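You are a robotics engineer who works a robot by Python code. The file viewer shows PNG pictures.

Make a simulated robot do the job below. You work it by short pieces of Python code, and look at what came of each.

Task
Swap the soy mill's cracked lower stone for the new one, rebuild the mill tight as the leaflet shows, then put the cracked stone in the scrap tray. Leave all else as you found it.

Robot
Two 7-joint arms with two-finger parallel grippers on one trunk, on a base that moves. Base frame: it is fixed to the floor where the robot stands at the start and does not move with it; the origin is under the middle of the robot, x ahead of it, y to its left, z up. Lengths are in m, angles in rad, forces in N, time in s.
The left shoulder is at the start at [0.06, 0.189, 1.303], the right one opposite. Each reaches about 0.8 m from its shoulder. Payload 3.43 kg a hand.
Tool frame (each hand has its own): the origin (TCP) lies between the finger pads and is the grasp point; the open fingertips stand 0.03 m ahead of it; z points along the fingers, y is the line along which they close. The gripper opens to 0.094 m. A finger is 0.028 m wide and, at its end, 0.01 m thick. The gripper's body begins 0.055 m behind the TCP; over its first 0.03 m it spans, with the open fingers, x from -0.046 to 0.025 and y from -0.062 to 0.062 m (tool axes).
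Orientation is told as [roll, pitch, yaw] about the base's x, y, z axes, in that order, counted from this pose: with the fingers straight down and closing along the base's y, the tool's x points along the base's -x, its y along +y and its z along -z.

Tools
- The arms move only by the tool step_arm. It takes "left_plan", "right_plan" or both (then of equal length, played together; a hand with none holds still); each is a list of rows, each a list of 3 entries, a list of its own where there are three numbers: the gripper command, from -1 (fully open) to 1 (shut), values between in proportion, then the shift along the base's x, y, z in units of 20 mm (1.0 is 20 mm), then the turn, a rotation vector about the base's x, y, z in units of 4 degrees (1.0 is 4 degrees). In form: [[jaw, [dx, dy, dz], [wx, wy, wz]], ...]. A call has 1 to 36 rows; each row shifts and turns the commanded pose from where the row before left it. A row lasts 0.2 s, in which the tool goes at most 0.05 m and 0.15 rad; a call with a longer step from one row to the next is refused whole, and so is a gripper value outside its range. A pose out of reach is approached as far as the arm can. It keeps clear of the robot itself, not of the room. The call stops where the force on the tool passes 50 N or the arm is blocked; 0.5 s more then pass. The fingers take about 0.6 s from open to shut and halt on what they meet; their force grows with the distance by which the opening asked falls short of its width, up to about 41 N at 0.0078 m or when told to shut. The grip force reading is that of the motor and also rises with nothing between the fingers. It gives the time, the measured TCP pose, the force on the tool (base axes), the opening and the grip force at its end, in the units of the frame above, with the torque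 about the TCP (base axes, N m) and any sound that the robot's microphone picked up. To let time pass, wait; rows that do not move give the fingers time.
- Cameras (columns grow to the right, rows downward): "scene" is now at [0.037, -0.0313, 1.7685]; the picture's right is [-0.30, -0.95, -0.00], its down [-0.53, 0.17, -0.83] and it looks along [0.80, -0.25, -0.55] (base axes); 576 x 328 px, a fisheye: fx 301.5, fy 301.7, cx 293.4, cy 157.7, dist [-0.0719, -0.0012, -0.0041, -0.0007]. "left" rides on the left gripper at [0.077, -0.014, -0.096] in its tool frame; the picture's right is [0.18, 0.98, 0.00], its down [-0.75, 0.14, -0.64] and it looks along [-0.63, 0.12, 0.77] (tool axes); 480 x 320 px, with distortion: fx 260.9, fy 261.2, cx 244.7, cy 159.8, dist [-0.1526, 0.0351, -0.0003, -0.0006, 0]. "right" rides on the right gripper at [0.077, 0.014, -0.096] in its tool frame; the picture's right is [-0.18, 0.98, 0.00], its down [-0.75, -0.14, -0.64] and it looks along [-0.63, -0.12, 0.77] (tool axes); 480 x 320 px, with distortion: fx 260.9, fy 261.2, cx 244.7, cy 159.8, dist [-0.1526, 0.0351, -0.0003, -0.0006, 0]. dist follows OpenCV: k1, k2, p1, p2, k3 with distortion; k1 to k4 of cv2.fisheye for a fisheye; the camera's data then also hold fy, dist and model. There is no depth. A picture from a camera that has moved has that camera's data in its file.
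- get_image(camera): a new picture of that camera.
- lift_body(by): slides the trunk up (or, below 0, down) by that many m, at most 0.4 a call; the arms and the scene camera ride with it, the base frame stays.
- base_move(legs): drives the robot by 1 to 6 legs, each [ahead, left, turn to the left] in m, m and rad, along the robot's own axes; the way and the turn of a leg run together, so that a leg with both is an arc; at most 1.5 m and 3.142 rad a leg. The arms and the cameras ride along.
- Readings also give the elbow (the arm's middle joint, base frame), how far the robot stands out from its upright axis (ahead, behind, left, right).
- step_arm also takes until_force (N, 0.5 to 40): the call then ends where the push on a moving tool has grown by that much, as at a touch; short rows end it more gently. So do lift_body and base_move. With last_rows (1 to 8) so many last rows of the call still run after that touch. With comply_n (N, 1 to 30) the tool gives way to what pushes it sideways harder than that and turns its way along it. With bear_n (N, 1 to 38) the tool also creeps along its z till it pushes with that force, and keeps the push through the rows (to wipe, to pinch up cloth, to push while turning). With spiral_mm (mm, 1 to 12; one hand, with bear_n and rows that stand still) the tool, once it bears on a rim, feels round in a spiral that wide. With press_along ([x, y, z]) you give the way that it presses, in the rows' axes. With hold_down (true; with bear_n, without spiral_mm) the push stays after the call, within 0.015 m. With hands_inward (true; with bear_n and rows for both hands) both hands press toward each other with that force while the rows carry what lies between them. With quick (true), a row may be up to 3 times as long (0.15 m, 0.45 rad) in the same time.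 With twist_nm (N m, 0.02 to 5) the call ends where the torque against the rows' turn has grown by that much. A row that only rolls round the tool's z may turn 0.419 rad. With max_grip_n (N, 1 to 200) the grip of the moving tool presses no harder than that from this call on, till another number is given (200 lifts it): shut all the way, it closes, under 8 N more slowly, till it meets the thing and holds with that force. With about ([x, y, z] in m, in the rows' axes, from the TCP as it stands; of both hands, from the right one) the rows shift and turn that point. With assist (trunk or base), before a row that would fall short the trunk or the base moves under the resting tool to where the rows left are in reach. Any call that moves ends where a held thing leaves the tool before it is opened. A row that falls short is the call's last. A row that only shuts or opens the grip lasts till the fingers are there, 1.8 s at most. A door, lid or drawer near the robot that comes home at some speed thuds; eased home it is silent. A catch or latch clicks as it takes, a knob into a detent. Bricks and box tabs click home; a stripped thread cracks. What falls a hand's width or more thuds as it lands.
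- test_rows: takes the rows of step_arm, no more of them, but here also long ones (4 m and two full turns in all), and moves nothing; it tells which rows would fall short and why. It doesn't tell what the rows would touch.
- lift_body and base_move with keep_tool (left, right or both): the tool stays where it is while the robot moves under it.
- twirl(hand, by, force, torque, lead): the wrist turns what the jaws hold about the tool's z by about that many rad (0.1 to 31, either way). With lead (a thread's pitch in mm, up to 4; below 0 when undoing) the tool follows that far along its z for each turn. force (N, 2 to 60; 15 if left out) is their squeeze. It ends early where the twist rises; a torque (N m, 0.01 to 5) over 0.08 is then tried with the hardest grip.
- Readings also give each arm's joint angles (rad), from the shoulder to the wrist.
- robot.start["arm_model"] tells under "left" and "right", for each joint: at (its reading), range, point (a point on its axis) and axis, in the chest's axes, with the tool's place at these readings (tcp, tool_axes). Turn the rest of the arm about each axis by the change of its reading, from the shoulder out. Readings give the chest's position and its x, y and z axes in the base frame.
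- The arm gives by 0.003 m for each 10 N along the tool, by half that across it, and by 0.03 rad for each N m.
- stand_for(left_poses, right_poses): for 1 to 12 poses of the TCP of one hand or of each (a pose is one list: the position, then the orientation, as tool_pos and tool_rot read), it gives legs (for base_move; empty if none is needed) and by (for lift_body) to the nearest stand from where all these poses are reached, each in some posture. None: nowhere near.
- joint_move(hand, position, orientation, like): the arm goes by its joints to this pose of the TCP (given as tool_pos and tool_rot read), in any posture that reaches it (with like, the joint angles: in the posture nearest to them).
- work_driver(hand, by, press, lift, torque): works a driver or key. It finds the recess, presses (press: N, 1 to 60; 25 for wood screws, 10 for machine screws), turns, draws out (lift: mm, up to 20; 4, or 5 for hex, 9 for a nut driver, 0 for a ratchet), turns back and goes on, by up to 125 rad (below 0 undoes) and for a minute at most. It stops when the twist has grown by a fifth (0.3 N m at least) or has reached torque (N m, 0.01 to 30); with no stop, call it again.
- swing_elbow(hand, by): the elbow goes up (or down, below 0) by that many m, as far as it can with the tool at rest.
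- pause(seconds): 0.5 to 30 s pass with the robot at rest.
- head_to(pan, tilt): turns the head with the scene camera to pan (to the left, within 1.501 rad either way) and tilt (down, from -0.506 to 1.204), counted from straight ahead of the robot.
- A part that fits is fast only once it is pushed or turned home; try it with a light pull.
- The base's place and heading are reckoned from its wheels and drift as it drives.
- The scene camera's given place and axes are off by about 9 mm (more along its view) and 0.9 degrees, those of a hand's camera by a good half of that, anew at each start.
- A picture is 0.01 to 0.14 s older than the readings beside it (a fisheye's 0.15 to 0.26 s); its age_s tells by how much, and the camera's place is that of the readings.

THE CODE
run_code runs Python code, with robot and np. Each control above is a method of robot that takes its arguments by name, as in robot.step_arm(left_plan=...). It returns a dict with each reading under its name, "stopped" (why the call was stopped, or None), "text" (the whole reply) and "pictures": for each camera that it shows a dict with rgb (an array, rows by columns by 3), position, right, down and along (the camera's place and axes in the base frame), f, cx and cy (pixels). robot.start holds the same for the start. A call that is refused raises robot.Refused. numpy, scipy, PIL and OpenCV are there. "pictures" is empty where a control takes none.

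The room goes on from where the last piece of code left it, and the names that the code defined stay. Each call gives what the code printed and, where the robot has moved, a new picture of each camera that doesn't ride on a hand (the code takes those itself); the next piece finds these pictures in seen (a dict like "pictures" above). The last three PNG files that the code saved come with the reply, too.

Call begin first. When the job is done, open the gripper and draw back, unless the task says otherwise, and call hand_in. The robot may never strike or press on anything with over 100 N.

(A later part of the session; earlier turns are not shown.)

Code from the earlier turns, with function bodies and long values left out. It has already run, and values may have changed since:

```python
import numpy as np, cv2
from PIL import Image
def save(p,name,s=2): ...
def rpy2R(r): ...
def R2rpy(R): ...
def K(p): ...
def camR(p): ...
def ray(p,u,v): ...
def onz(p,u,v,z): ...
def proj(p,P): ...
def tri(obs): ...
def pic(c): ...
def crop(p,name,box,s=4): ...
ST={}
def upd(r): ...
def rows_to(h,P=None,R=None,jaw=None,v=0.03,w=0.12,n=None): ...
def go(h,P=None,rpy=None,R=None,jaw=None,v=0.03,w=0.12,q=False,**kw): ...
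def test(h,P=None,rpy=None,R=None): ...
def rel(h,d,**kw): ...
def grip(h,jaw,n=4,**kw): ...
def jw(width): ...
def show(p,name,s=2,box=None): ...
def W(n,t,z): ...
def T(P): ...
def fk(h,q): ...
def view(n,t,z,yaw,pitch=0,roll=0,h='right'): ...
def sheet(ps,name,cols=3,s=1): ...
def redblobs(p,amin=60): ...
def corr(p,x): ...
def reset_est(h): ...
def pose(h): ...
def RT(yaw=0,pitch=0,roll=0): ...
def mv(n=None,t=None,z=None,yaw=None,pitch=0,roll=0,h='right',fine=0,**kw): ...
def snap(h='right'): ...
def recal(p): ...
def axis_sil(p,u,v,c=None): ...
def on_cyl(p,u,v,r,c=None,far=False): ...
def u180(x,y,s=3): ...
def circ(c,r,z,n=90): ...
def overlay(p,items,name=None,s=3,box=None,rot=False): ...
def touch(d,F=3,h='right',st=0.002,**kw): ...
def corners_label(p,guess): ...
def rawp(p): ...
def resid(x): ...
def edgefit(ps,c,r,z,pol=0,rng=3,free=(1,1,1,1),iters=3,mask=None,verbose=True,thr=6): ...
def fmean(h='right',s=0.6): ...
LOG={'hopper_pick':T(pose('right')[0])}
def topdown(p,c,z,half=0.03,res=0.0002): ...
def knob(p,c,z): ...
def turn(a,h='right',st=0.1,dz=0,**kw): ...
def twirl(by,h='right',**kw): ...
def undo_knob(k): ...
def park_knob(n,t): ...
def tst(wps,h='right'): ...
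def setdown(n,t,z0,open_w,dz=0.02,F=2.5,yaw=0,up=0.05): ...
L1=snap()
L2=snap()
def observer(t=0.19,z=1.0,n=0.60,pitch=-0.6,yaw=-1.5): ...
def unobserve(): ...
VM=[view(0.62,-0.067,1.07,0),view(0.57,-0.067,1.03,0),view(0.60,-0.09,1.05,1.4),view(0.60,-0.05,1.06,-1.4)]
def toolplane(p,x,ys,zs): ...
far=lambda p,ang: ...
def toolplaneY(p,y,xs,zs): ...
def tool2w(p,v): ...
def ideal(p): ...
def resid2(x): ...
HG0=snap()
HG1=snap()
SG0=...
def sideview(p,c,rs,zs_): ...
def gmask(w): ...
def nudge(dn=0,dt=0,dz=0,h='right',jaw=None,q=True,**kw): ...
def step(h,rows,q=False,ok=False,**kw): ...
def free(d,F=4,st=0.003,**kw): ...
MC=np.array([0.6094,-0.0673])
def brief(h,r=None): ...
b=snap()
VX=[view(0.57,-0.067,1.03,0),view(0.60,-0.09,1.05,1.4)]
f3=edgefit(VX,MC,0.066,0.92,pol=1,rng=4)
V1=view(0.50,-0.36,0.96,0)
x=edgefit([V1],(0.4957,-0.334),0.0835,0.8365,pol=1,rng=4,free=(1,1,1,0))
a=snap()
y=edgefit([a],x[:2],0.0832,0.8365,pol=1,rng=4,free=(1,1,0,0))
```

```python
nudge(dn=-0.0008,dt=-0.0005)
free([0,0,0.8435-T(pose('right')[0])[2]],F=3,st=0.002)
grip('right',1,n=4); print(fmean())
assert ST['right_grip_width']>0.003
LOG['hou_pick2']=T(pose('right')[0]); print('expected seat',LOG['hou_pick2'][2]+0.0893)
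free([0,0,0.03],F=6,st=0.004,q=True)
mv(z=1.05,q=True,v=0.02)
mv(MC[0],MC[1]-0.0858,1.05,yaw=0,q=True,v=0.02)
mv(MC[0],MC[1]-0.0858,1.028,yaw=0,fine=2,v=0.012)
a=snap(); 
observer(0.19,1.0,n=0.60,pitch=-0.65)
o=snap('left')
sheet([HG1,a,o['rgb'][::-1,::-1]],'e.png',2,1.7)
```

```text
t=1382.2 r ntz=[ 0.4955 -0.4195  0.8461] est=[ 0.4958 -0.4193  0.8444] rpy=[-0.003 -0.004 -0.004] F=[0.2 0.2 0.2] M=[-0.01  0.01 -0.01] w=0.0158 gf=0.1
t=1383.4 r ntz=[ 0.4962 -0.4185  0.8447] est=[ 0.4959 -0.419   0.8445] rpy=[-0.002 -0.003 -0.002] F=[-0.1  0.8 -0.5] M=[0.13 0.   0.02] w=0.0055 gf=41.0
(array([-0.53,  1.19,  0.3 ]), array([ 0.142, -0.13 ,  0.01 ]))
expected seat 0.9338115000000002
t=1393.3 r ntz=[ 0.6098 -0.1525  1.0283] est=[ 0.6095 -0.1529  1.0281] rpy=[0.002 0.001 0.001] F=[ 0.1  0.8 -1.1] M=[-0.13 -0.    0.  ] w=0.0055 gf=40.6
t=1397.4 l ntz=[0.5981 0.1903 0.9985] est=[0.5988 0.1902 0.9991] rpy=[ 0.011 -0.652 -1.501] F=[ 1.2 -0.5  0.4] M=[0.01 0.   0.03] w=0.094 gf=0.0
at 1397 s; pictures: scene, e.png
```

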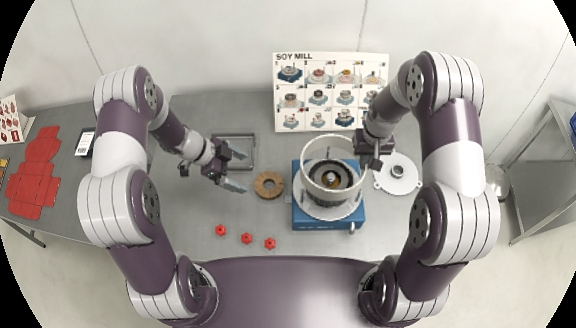

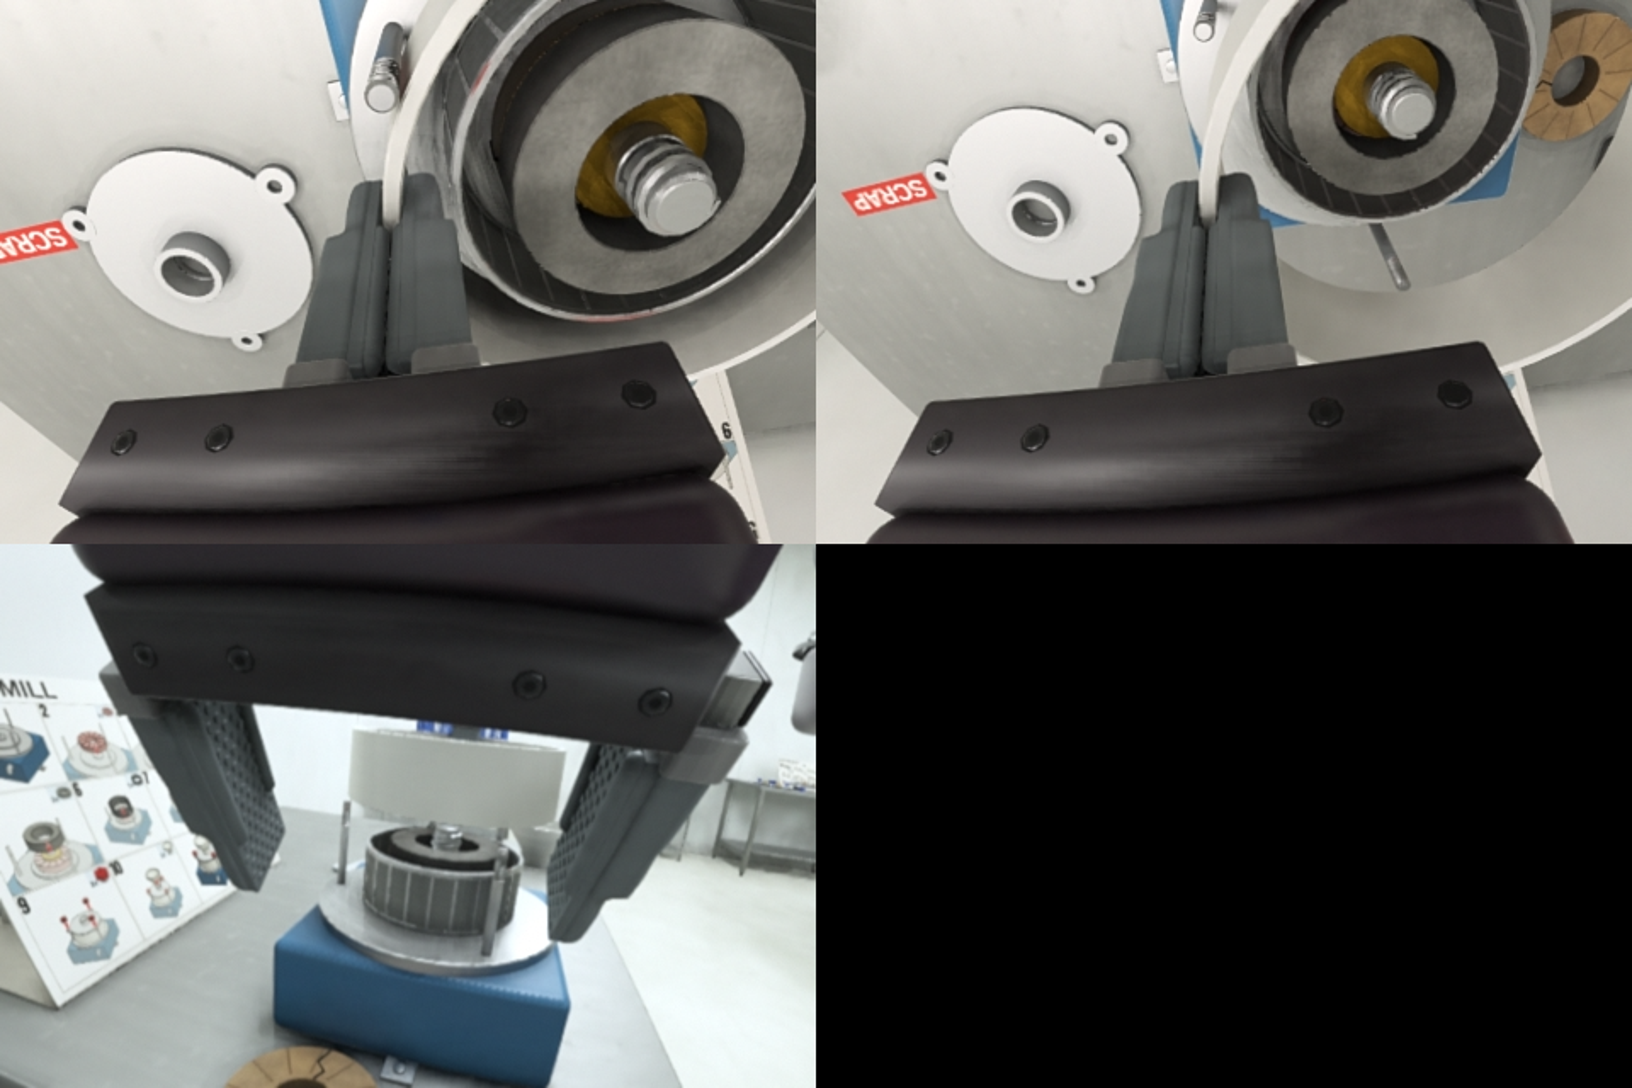

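```python
nudge(dt=-0.0007)
r=touch([0,0,-0.03],F=2.5,st=0.0015)
if not r['stopped']:
    r=touch([0,0,-0.05],F=3,st=0.002)
if not r['stopped']:
    r=touch([0,0,-0.02],F=3,st=0.001)
print(fmean())
b=snap(); o=snap('left')
sheet([HG0,b,o['rgb'][::-1,::-1]],'e.png',2,1.7)
```

```text
t=1402.3 r ntz=[ 0.6108 -0.1537  0.9974] est=[ 0.6102 -0.1538  0.9975] rpy=[0.004 0.001 0.001] F=[-0.6  0.4 -1.8] M=[-0.15  0.03 -0.01] w=0.0055 gf=41.4
t=1407.5 r ntz=[ 0.609  -0.1542  0.9482] est=[ 0.6095 -0.1541  0.9479] rpy=[0.004 0.001 0.001] F=[-0.2  0.7 -1.6] M=[-0.15  0.01  0.01] w=0.0055 gf=41.5
t=1411.0 r ntz=[ 0.6111 -0.154   0.935 ] est=[ 0.6111 -0.154   0.935 ] rpy=[ 0.004 -0.001  0.001] F=[ 0.  -0.1  0.1] M=[-0.12 -0.08  0.04] w=0.0055 gf=40.9 STOP:stopped in row 15 (right hand): the force on the tool changed by as much as was asked; the commanded pose now 
(array([-0.29,  0.22, -0.7 ]), array([-0.106, -0.09 ,  0.   ]))
at 1412 s; pictures: scene, e.png
```

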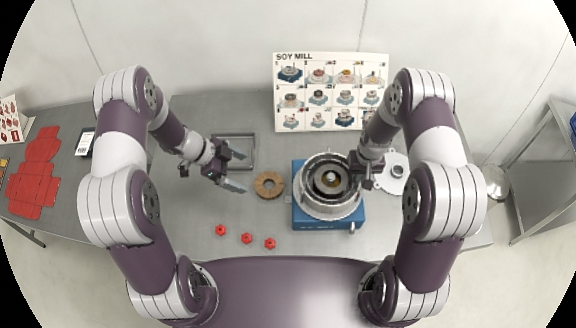

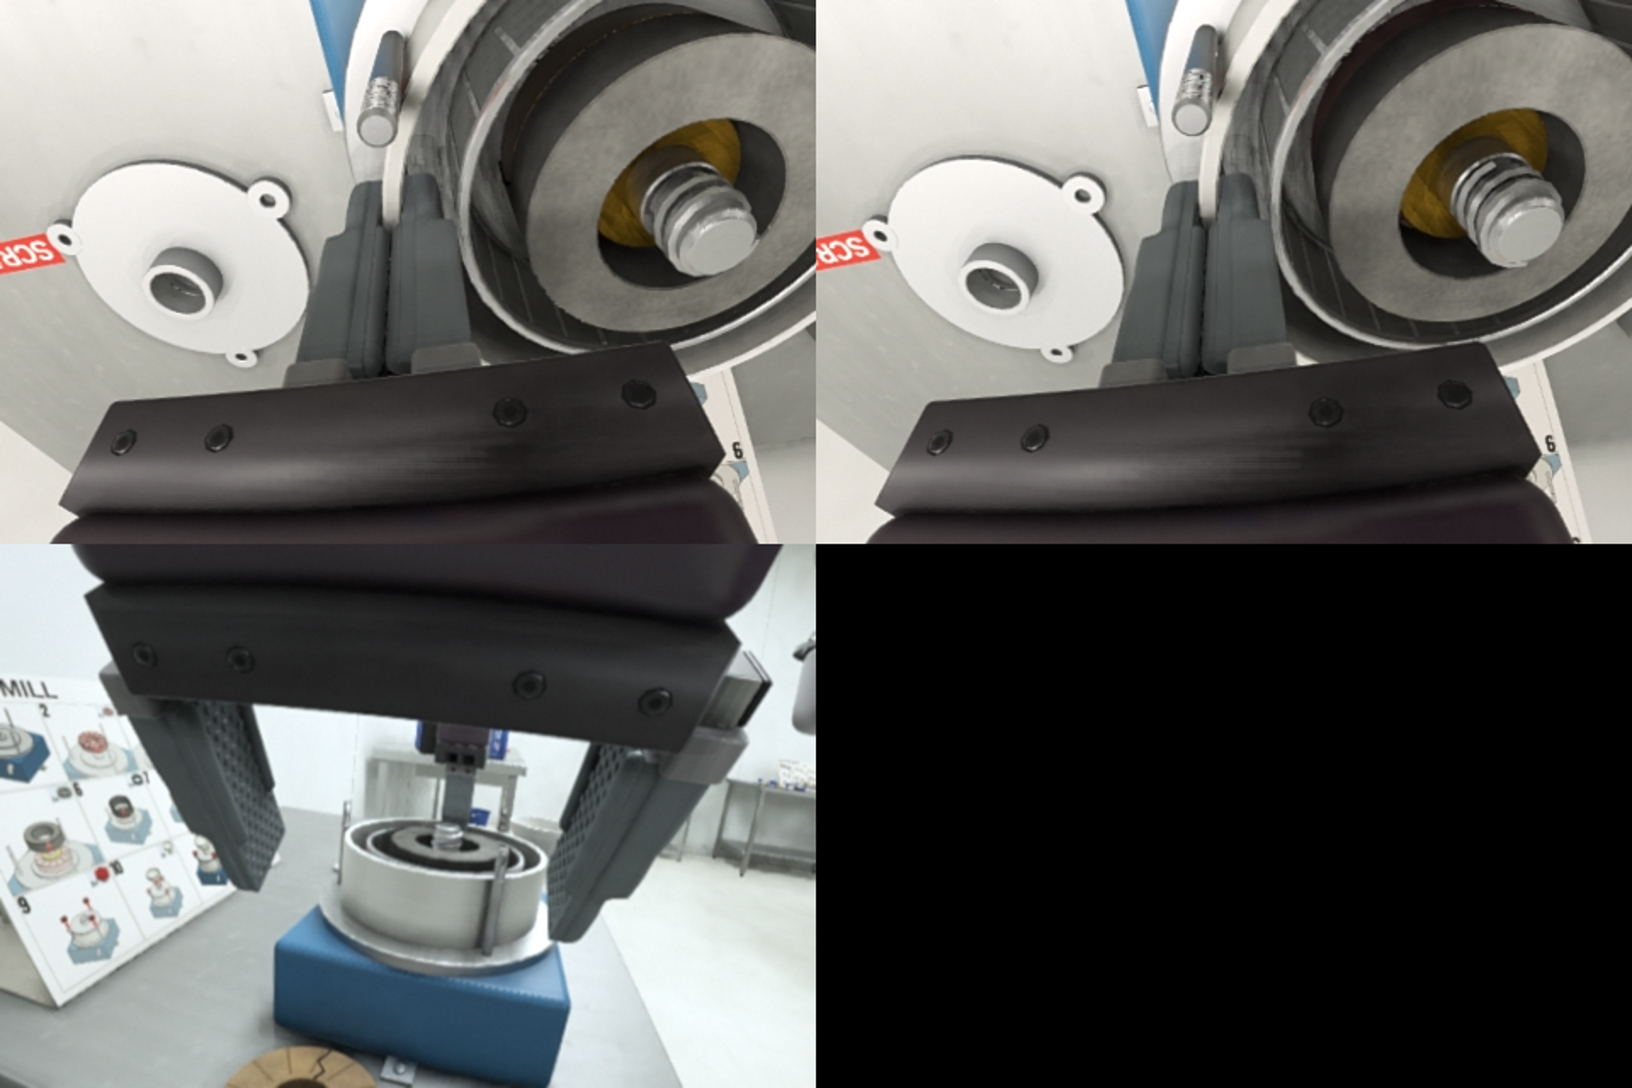

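```python
nudge(dz=0.0005); nudge(dn=-0.0012,dt=0.0003); nudge(dz=-0.0013,q=False)
grip('right',jw(0.0095),n=4); print(fmean())
free([0,0,0.045],F=4,st=0.002)
mv(z=1.04,q=True); grip('right',jw(0.066),n=2,q=True)
VX=[view(0.57,-0.067,1.03,0),view(0.60,-0.09,1.05,1.4),view(0.62,-0.067,1.07,0)]
GM=gmask(0.066)
f1=edgefit(VX,MC,0.0835,0.925,pol=1,rng=4)
f3=edgefit(VX,MC,0.066,0.92,pol=1,rng=3)
f6=edgefit(VX,MC,0.029,0.924,pol=1,rng=3)
Image.fromarray(np.hstack([overlay(p,[circ(f[:2],f[2],f[3]) for f in(f1,f3,f6)],s=4,box=(120,0,360,205)) for p in VX[:2]])).save('e.png')
```

```text
t=1412.9 r ntz=[ 0.6094 -0.154   0.9356] est=[ 0.6092 -0.1539  0.9346] rpy=[ 0.003 -0.002  0.002] F=[ 1.1 -0.7  2. ] M=[-0.15 -0.01  0.02] w=0.0055 gf=40.7
t=1414.1 r ntz=[ 0.6093 -0.1531  0.9355] est=[ 0.6093 -0.1536  0.9349] rpy=[ 0.001 -0.002  0.002] F=[-0.1  0.4  0.3] M=[-0.01  0.02  0.  ] w=0.0087 gf=0.1
(array([-0.18, -0.38,  0.5 ]), array([ 0.003,  0.022, -0.02 ]))
t=1419.6 r ntz=[ 0.6085 -0.1546  0.981 ] est=[ 0.6088 -0.1542  0.9806] rpy=[ 0.001 -0.002  0.002] F=[ 0.1 -0.3 -0.3] M=[-0.01  0.01  0.01] w=0.0087 gf=0.0
fit c,r,z [ 0.6095 -0.0672  0.0836  0.9244] n 231 med 0.5
fit c,r,z [ 0.61   -0.0645  0.066   0.92  ] n 266 med 0.47
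fit c,r,z [ 0.6091 -0.0699  0.0291  0.9242] n 355 med 0.25
at 1429 s; pictures: scene, e.png
```

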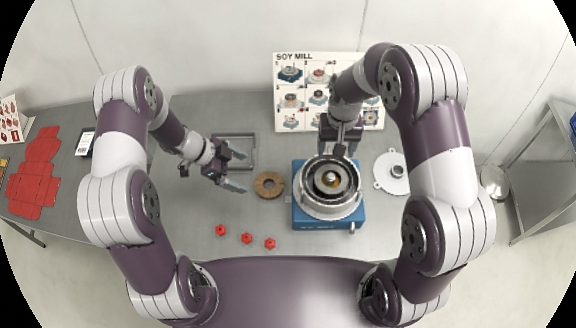

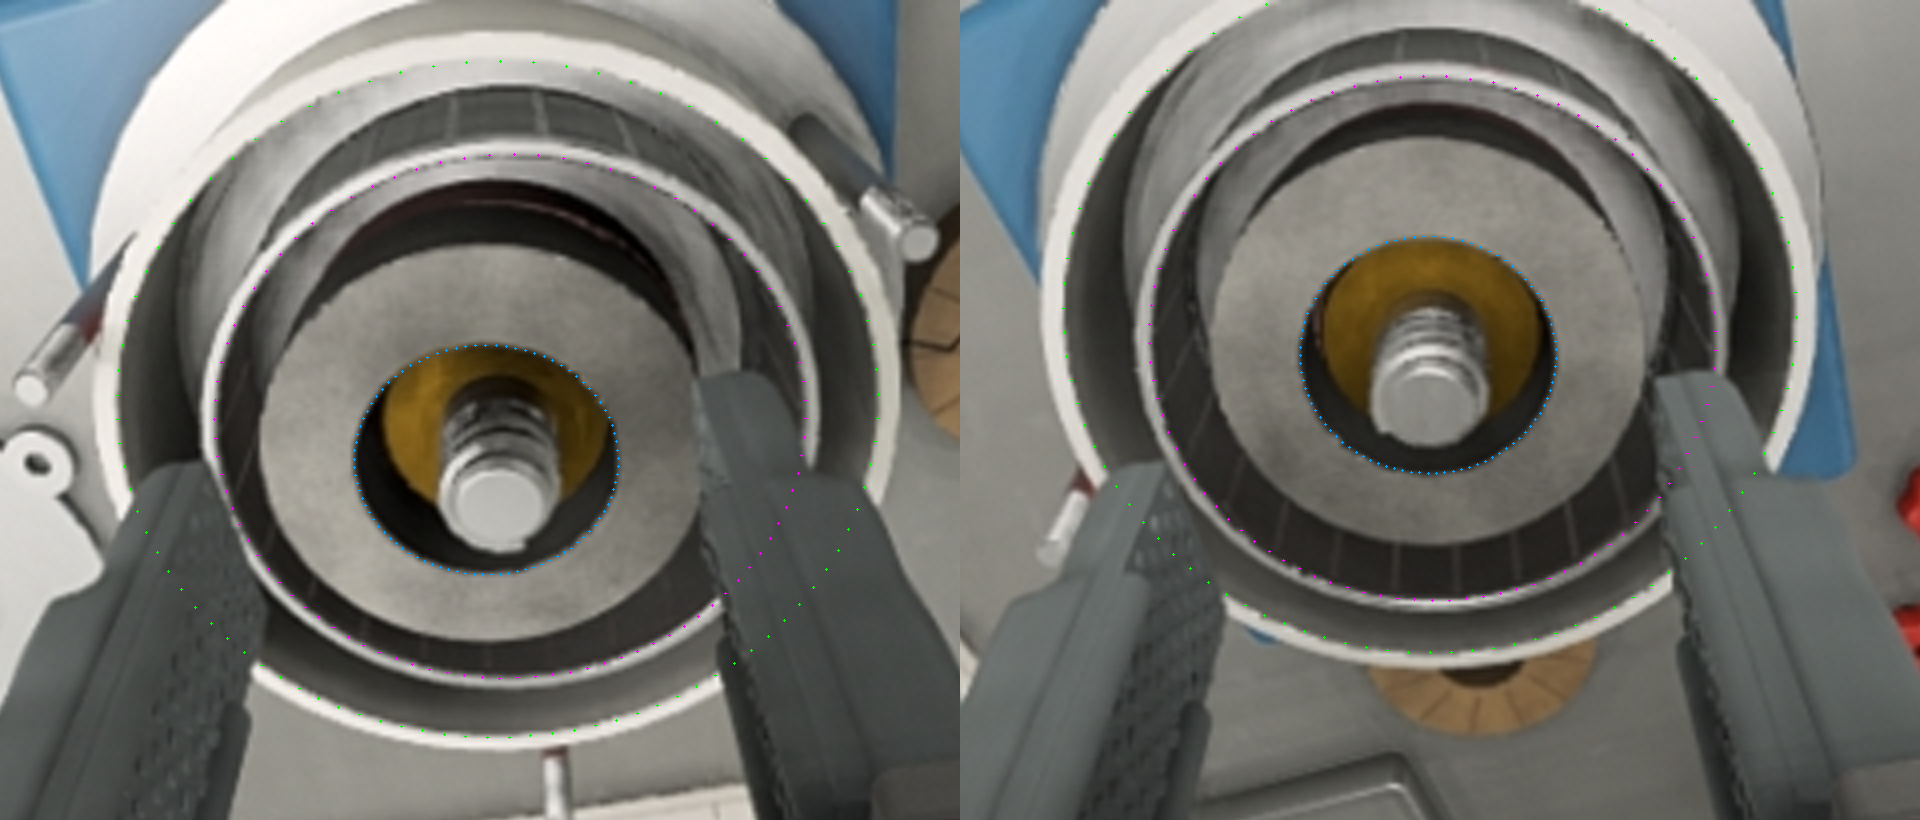

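```python
def measure(sel=(0,1)):
    global GM
    mv(z=1.03,q=True); grip('right',jw(0.066),n=3,q=True)
    vs=[view(*[(0.57,-0.067,1.03,0),(0.60,-0.09,1.05,1.4)][i]) for i in sel]
    GM=gmask(0.066)
    fr=(1,1,1,1) if len(sel)>1 else (1,1,1,0)
    out=[edgefit(vs,MC,0.0835,0.9245,pol=1,rng=4,free=fr),edgefit(vs,MC,0.066,0.920,pol=1,rng=5,free=fr),edgefit(vs,MC,0.029,0.9242,pol=1,rng=5,free=fr)]
    print('offsets housing, sieve, stone (mm)',[((f[:2]-MC)*1000).round(1) for f in out])
    return vs,out
mv(MC[0],MC[1]-0.067,1.0,yaw=0,jaw=jw(0.002),q=True)
mv(MC[0],MC[1]-0.067,0.962,yaw=0,fine=2)
r=touch([0,0,-0.014],F=2,st=0.0007); assert r['stopped']
a=snap()
nudge(dz=0.0005,q=False)
r=touch([0,0.0075,0],F=7,st=0.0005); print(fmean())
b=snap()
nudge(dt=-0.002); free([0,0,0.02],q=True)
vs,out=measure()
sheet([a,b],'e.png',2,1.7)
```

```text
t=1432.5 r ntz=[ 0.6116 -0.133   0.9612] est=[ 0.6102 -0.1338  0.9617] rpy=[-0.004 -0.001 -0.001] F=[-0.7  0.6 -0.5] M=[-0.04  0.02  0.03] w=0.0013 gf=0.1
t=1436.4 r ntz=[ 0.6108 -0.1341  0.9517] est=[ 0.6108 -0.1341  0.9517] rpy=[-0.004 -0.001 -0.001] F=[ 0.4 -0.5 -0.9] M=[-0.05  0.01 -0.01] w=0.0013 gf=0.1 STOP:stopped in row 17 (right hand): the force on the tool changed by as much as was asked; the commanded pose now 
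t=1436.7 r ntz=[ 0.6107 -0.1341  0.9518] est=[ 0.6107 -0.1341  0.9521] rpy=[-0.004 -0.001 -0.001] F=[ 0.3 -0.8  0. ] M=[-0.07  0.01  0.  ] w=0.0013 gf=0.1
t=1440.2 r ntz=[ 0.6095 -0.1255  0.9529] est=[ 0.6103 -0.1262  0.9524] rpy=[-0.009  0.    -0.002] F=[-0.  -0.9 -0.3] M=[-0.04  0.01 -0.01] w=0.0012 gf=0.0
(array([-0.07, -1.3 ,  0.2 ]), array([-0.044,  0.006, -0.01 ]))
fit c,r,z [ 0.6094 -0.0673  0.0834  0.9247] n 160 med 0.24
fit c,r,z [ 0.6099 -0.0647  0.0658  0.9204] n 179 med 0.25
fit c,r,z [ 0.6088 -0.0657  0.029   0.9247] n 240 med 0.24
offsets housing, sieve, stone (mm) [array([0., 0.]), array([0.5, 2.6]), array([-0.6,  1.6])]
at 1450 s; pictures: scene, e.png
```

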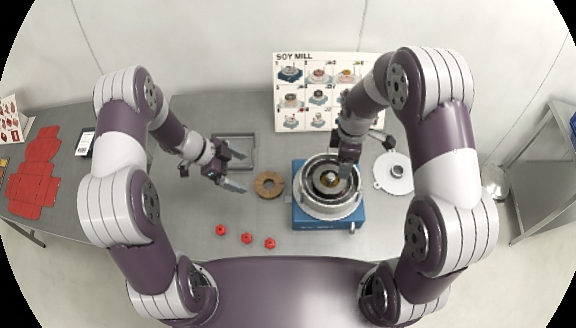

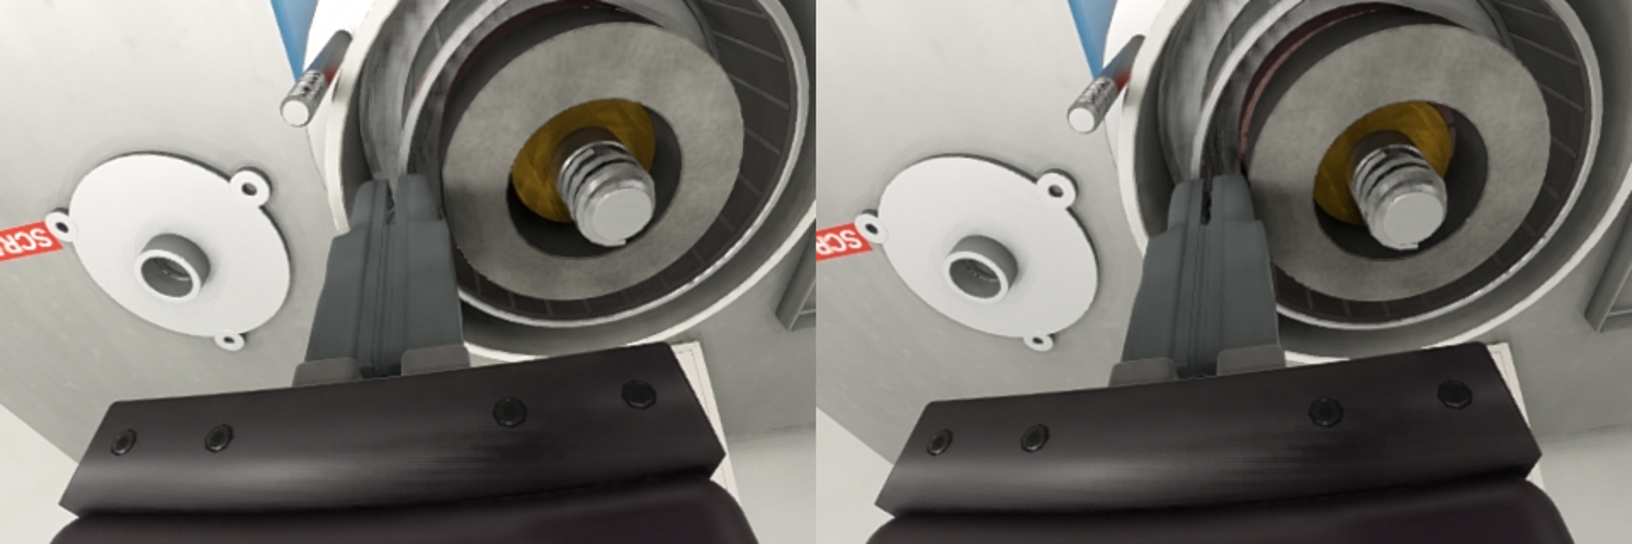

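```python
mv(MC[0],MC[1]-0.0852,1.0,yaw=0,jaw=jw(0.05),q=True,w=0.14)
mv(MC[0],MC[1]-0.0852,0.962,yaw=0,fine=2)
free([0,0,-0.016],F=2.5,st=0.001)
cur=T(pose('right')[0]); hw=ST['right_grip_width']/2
r=touch([0,(MC[1]-0.0645-hw)-cur[1],0],F=4,st=0.0005)
nudge(dt=0.0015); free([0,0,0.03],q=True)
mv(z=0.99,q=True)
mv(MC[0],MC[1]+0.066,0.99,yaw=0,jaw=jw(0.002),q=True)
mv(MC[0],MC[1]+0.066,0.962,yaw=0,fine=2)
r=touch([0,0,-0.014],F=2,st=0.0007); assert r['stopped']
nudge(dz=0.0006,q=False)
cur=T(pose('right')[0])
r=touch([0,(MC[1]+0.0605)-cur[1],0],F=7,st=0.0005)
nudge(dt=0.002); free([0,0,0.02],q=True)
vs,out=measure()
Image.fromarray(np.hstack([overlay(p,[circ(f[:2],f[2],f[3]) for f in out],s=4,box=(120,0,360,205)) for p in vs])).save('e.png')
```

```text
t=1454.2 r ntz=[ 0.6101 -0.1531  0.9623] est=[ 0.6096 -0.1527  0.9621] rpy=[ 0.    -0.001 -0.003] F=[-0.1 -0.7  0.1] M=[ 0.01  0.   -0.01] w=0.0496 gf=0.0
t=1457.9 r ntz=[ 0.6101 -0.1522  0.945 ] est=[ 0.6098 -0.1525  0.9457] rpy=[ 0.     0.001 -0.003] F=[ 0.2  0.3 -0.2] M=[-0.01  0.01 -0.01] w=0.0496 gf=0.0
t=1460.0 r ntz=[ 0.6097 -0.1576  0.9465] est=[ 0.6097 -0.157   0.946 ] rpy=[ 0.    -0.001 -0.003] F=[-0.9  0.   0.2] M=[-0.01  0.02  0.02] w=0.0495 gf=0.0
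t=1468.2 r ntz=[ 0.6099 -0.0011  0.9614] est=[ 0.6096 -0.0012  0.9618] rpy=[-0.001  0.003  0.003] F=[-0.5 -0.9 -0.6] M=[0.01 0.03 0.01] w=0.0014 gf=0.1
t=1472.4 r ntz=[ 0.6095 -0.0019  0.9515] est=[ 0.6095 -0.0019  0.9515] rpy=[-0.001  0.003  0.003] F=[ 0.2 -0.6  0.3] M=[-0.04  0.01  0.  ] w=0.0014 gf=0.0 STOP:stopped in row 18 (right hand): the force on the tool changed by as much as was asked; the commanded pose now 
t=1472.7 r ntz=[ 0.6097 -0.0016  0.9516] est=[ 0.6096 -0.0018  0.9519] rpy=[-0.001  0.003  0.003] F=[-0.2  0.2  0.3] M=[0.03 0.02 0.04] w=0.0014 gf=0.0
t=1474.9 r ntz=[ 0.6097 -0.0066  0.9523] est=[ 0.6096 -0.0067  0.9521] rpy=[-0.001  0.001  0.003] F=[1.1 1.  1.2] M=[ 0.04 -0.04  0.02] w=0.001 gf=0.0
fit c,r,z [ 0.6085 -0.0679  0.083   0.9263] n 159 med 0.28
fit c,r,z [ 0.6098 -0.0678  0.0655  0.9218] n 179 med 0.26
fit c,r,z [ 0.6084 -0.0677  0.0288  0.9262] n 240 med 0.27
offsets housing, sieve, stone (mm) [array([-0.9, -0.6]), array([ 0.4, -0.5]), array([-1. , -0.4])]
at 1484 s; pictures: scene, e.png
```

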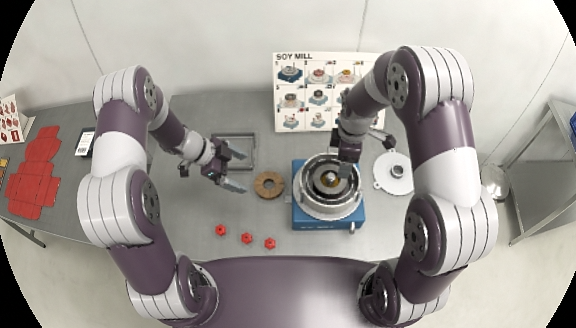

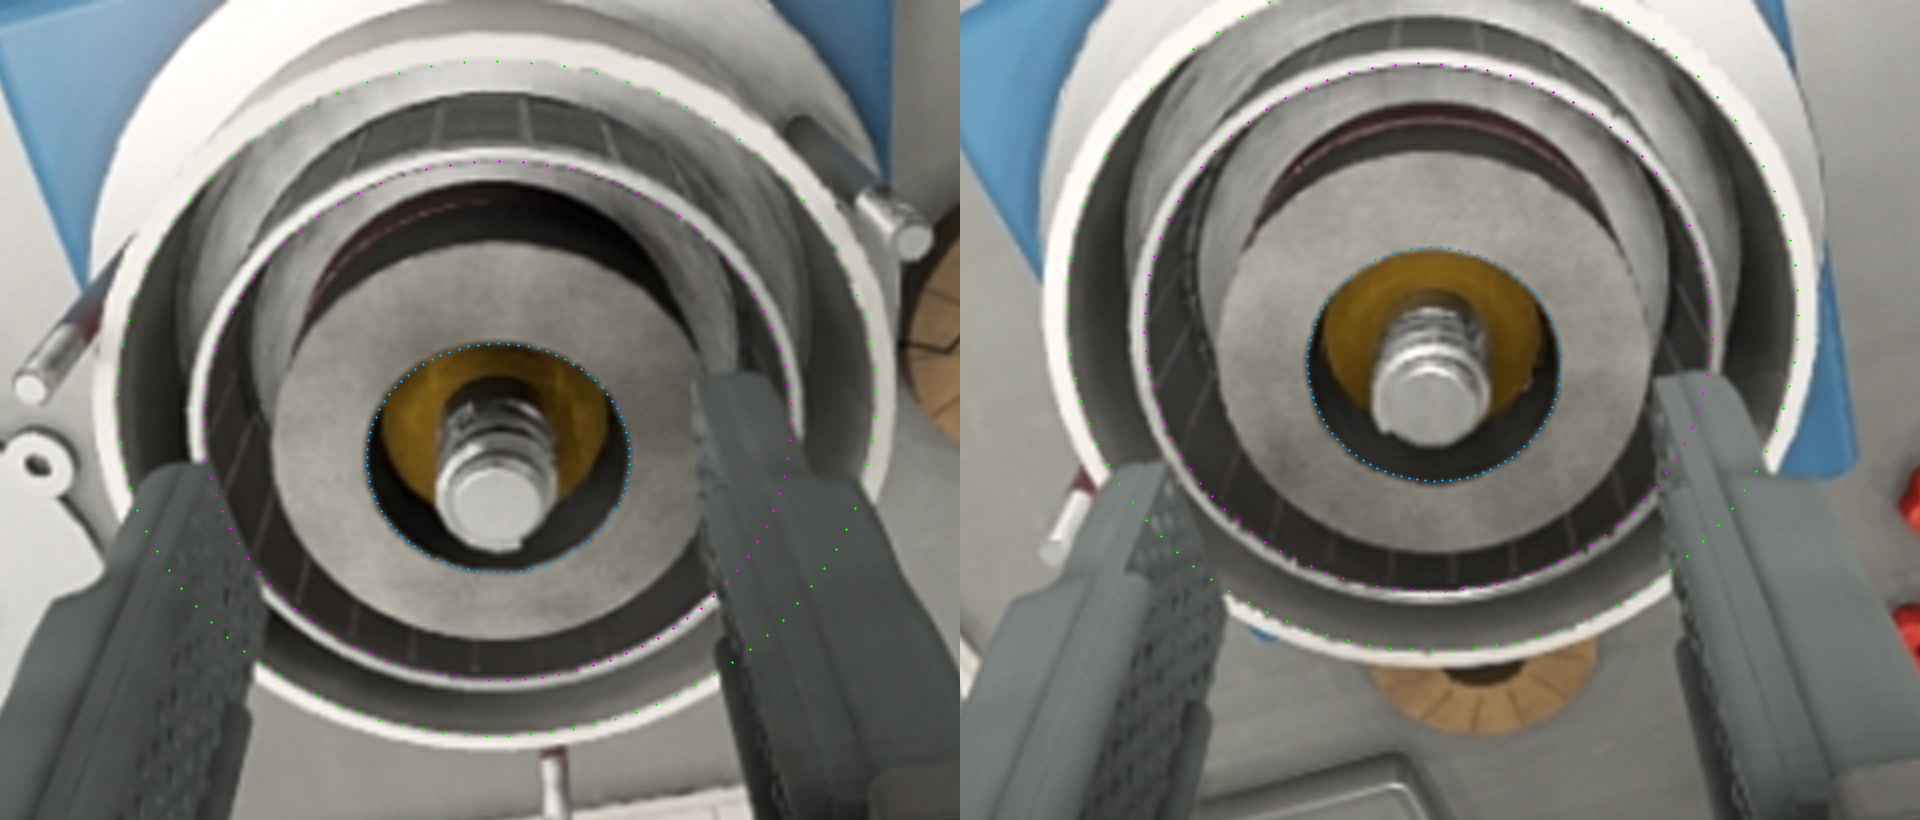

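```python
mv(0.66,-0.25,1.04,yaw=0,q=True,w=0.14)
V1=view(0.68,-0.335,0.93,0)
GM=gmask(0.066)
x=edgefit([V1],(0.702,-0.3345),0.0195,0.810,pol=1,rng=3,free=(1,1,1,0))
mv(x[0],x[1],0.86,yaw=0,fine=2,v=0.02)
a=snap()
y=edgefit([a],x[:2],x[2],0.810,pol=1,rng=3,free=(1,1,1,0))
Image.fromarray(np.hstack([overlay(p,[circ(f[:2],f[2],f[3]) for f in fs],s=2) for p,fs in((V1,(x,)),(a,(y,)))])).save('e.png')
```

```text
fit c,r,z [ 0.7007 -0.3329  0.0198  0.81  ] n 120 med 0.22
t=1491.3 r ntz=[ 0.7001 -0.3317  0.8587] est=[ 0.7005 -0.3325  0.8595] rpy=[-0.005 -0.005  0.009] F=[-0.2 -0.3  0.5] M=[0.01 0.   0.01] w=0.0657 gf=0.0
fit c,r,z [ 0.7005 -0.3335  0.0198  0.81  ] n 120 med 0.24
at 1491 s; pictures: scene, e.png
```

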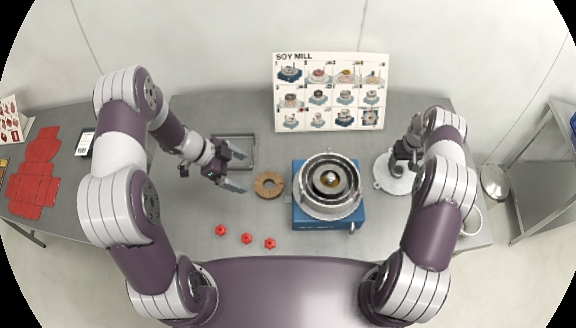

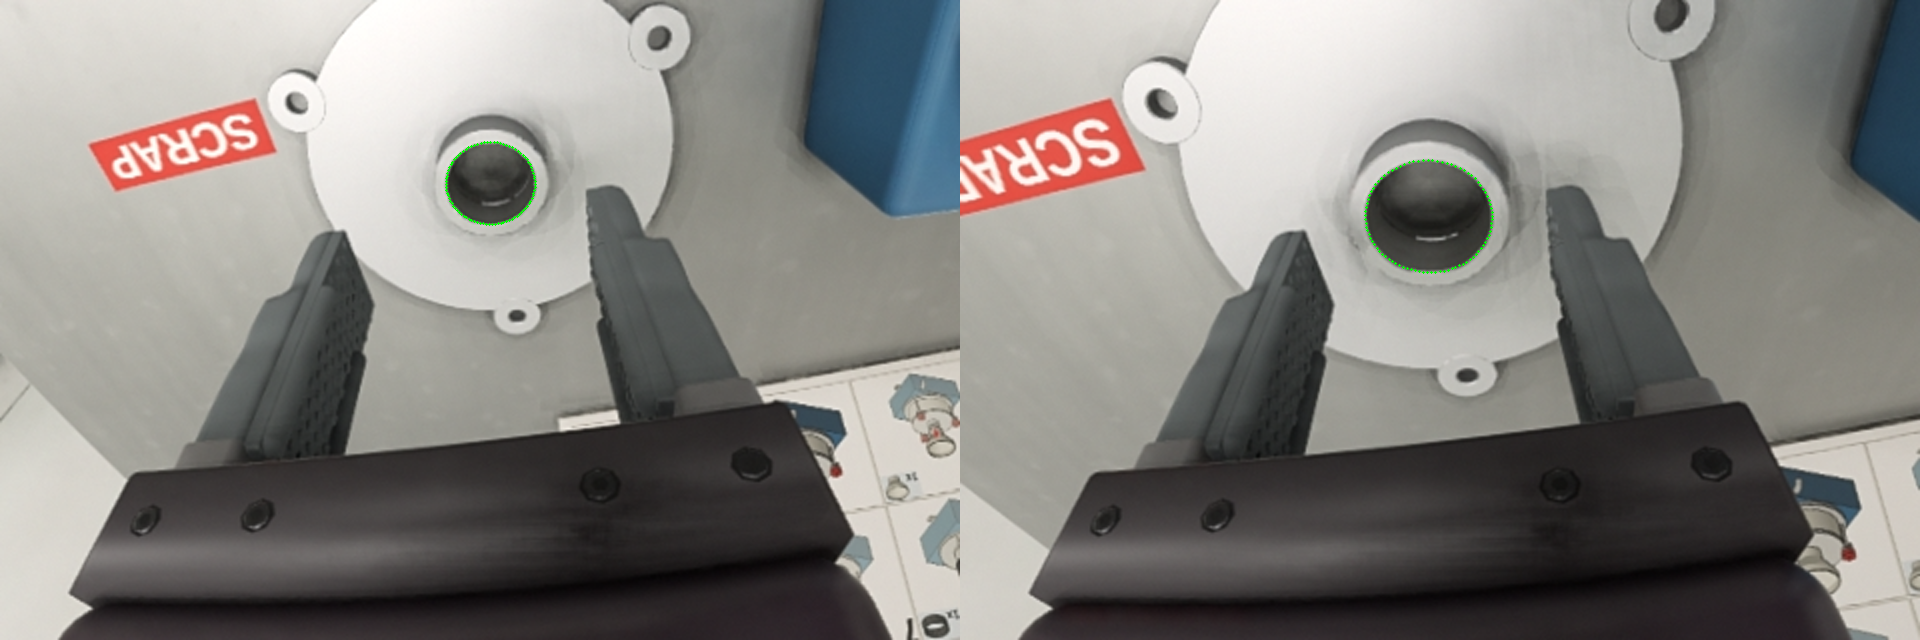

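```python
mv(0.7006,-0.3332,0.85,yaw=0,fine=1,q=True)
free([0,0,0.822-T(pose('right')[0])[2]],F=3,st=0.002)
grip('right',1,n=4); print(fmean())
assert ST['right_grip_width']>0.045
LOG['lid_pick2']=T(pose('right')[0]); print('expected seat',LOG['lid_pick2'][2]+0.146)
free([0,0,0.02],F=12,st=0.003,q=True)
mv(z=1.03,q=True,v=0.02)
mv(*MC,1.03,yaw=0,q=True,v=0.015)
mv(*MC,1.006,yaw=0,fine=3,v=0.012)
a=snap(); o=snap('left')
sheet([L2,a,L1,o['rgb'][::-1,::-1]],'e.png',2,1.8)
```

```text
t=1495.8 r ntz=[ 0.7009 -0.3333  0.822 ] est=[ 0.7006 -0.3331  0.822 ] rpy=[-0.004  0.007 -0.   ] F=[ 0.4 -0.3  0.7] M=[0.02 0.01 0.01] w=0.0657 gf=0.0
t=1497.0 r ntz=[ 0.7006 -0.3334  0.8217] est=[ 0.7006 -0.3332  0.8219] rpy=[-0.003  0.009 -0.   ] F=[-0.5  0.8  0.5] M=[-0.17  0.03 -0.03] w=0.0516 gf=41.0
(array([-0.77, -1.12, -0.3 ]), array([0.093, 0.128, 0.01 ]))
expected seat 0.9678950000000002
t=1509.9 r ntz=[ 0.6094 -0.0668  1.0065] est=[ 0.6094 -0.0671  1.0062] rpy=[-0.002  0.003  0.003] F=[-0.4  0.4 -6.3] M=[-0.02  0.    0.02] w=0.0516 gf=40.8
at 1510 s; pictures: scene, e.png
```

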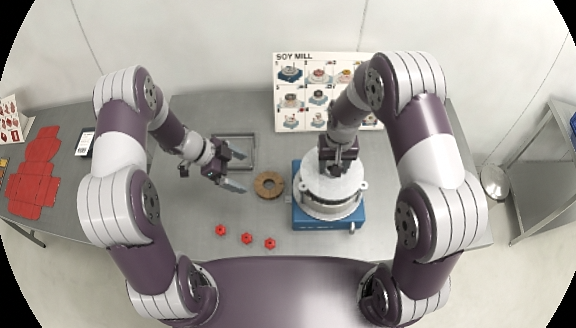

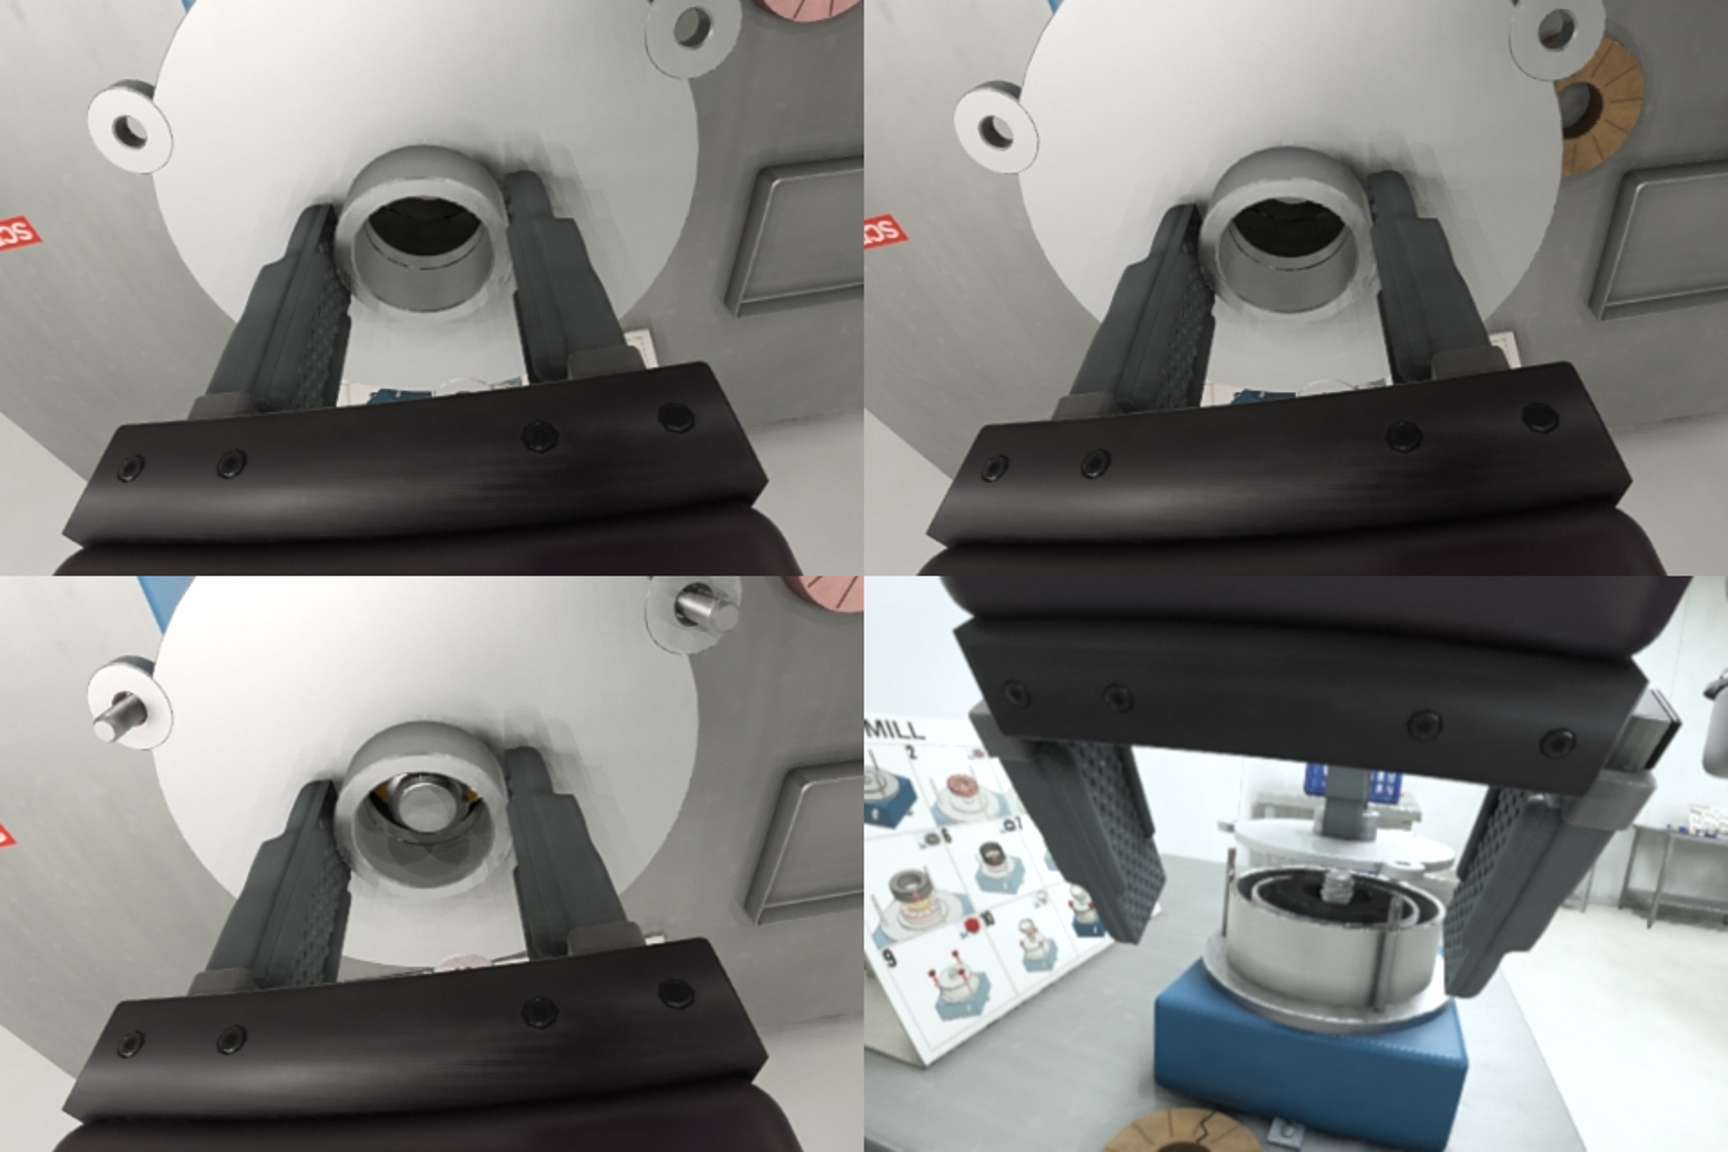

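```python
mv(0.6088,-0.0677,1.003,yaw=0,q=True)
r=touch([0,0,-0.02],F=3,st=0.001)
if not r['stopped']: r=touch([0,0,-0.02],F=4,st=0.001)
print(fmean())
a=snap(); o=snap('left')
sheet([L1,a,o['rgb'][::-1,::-1]],'e.png',2,1.8)
```

```text
t=1514.8 r ntz=[ 0.6084 -0.0687  0.983 ] est=[ 0.6085 -0.0682  0.9828] rpy=[ 0.    -0.004 -0.005] F=[-0.5  1.  -4.8] M=[0.06 0.04 0.11] w=0.0516 gf=41.4
t=1518.9 r ntz=[ 0.6081 -0.0678  0.9674] est=[ 0.6081 -0.0678  0.9674] rpy=[-0.003 -0.002 -0.005] F=[ 0.1  0.5 -2.6] M=[-0.    0.18  0.  ] w=0.0516 gf=40.9 STOP:stopped in row 18 (right hand): the force on the tool changed by as much as was asked; the commanded pose now 
(array([-0.77,  0.37, -3.4 ]), array([0.004, 0.108, 0.01 ]))
at 1519 s; pictures: scene, e.png
```

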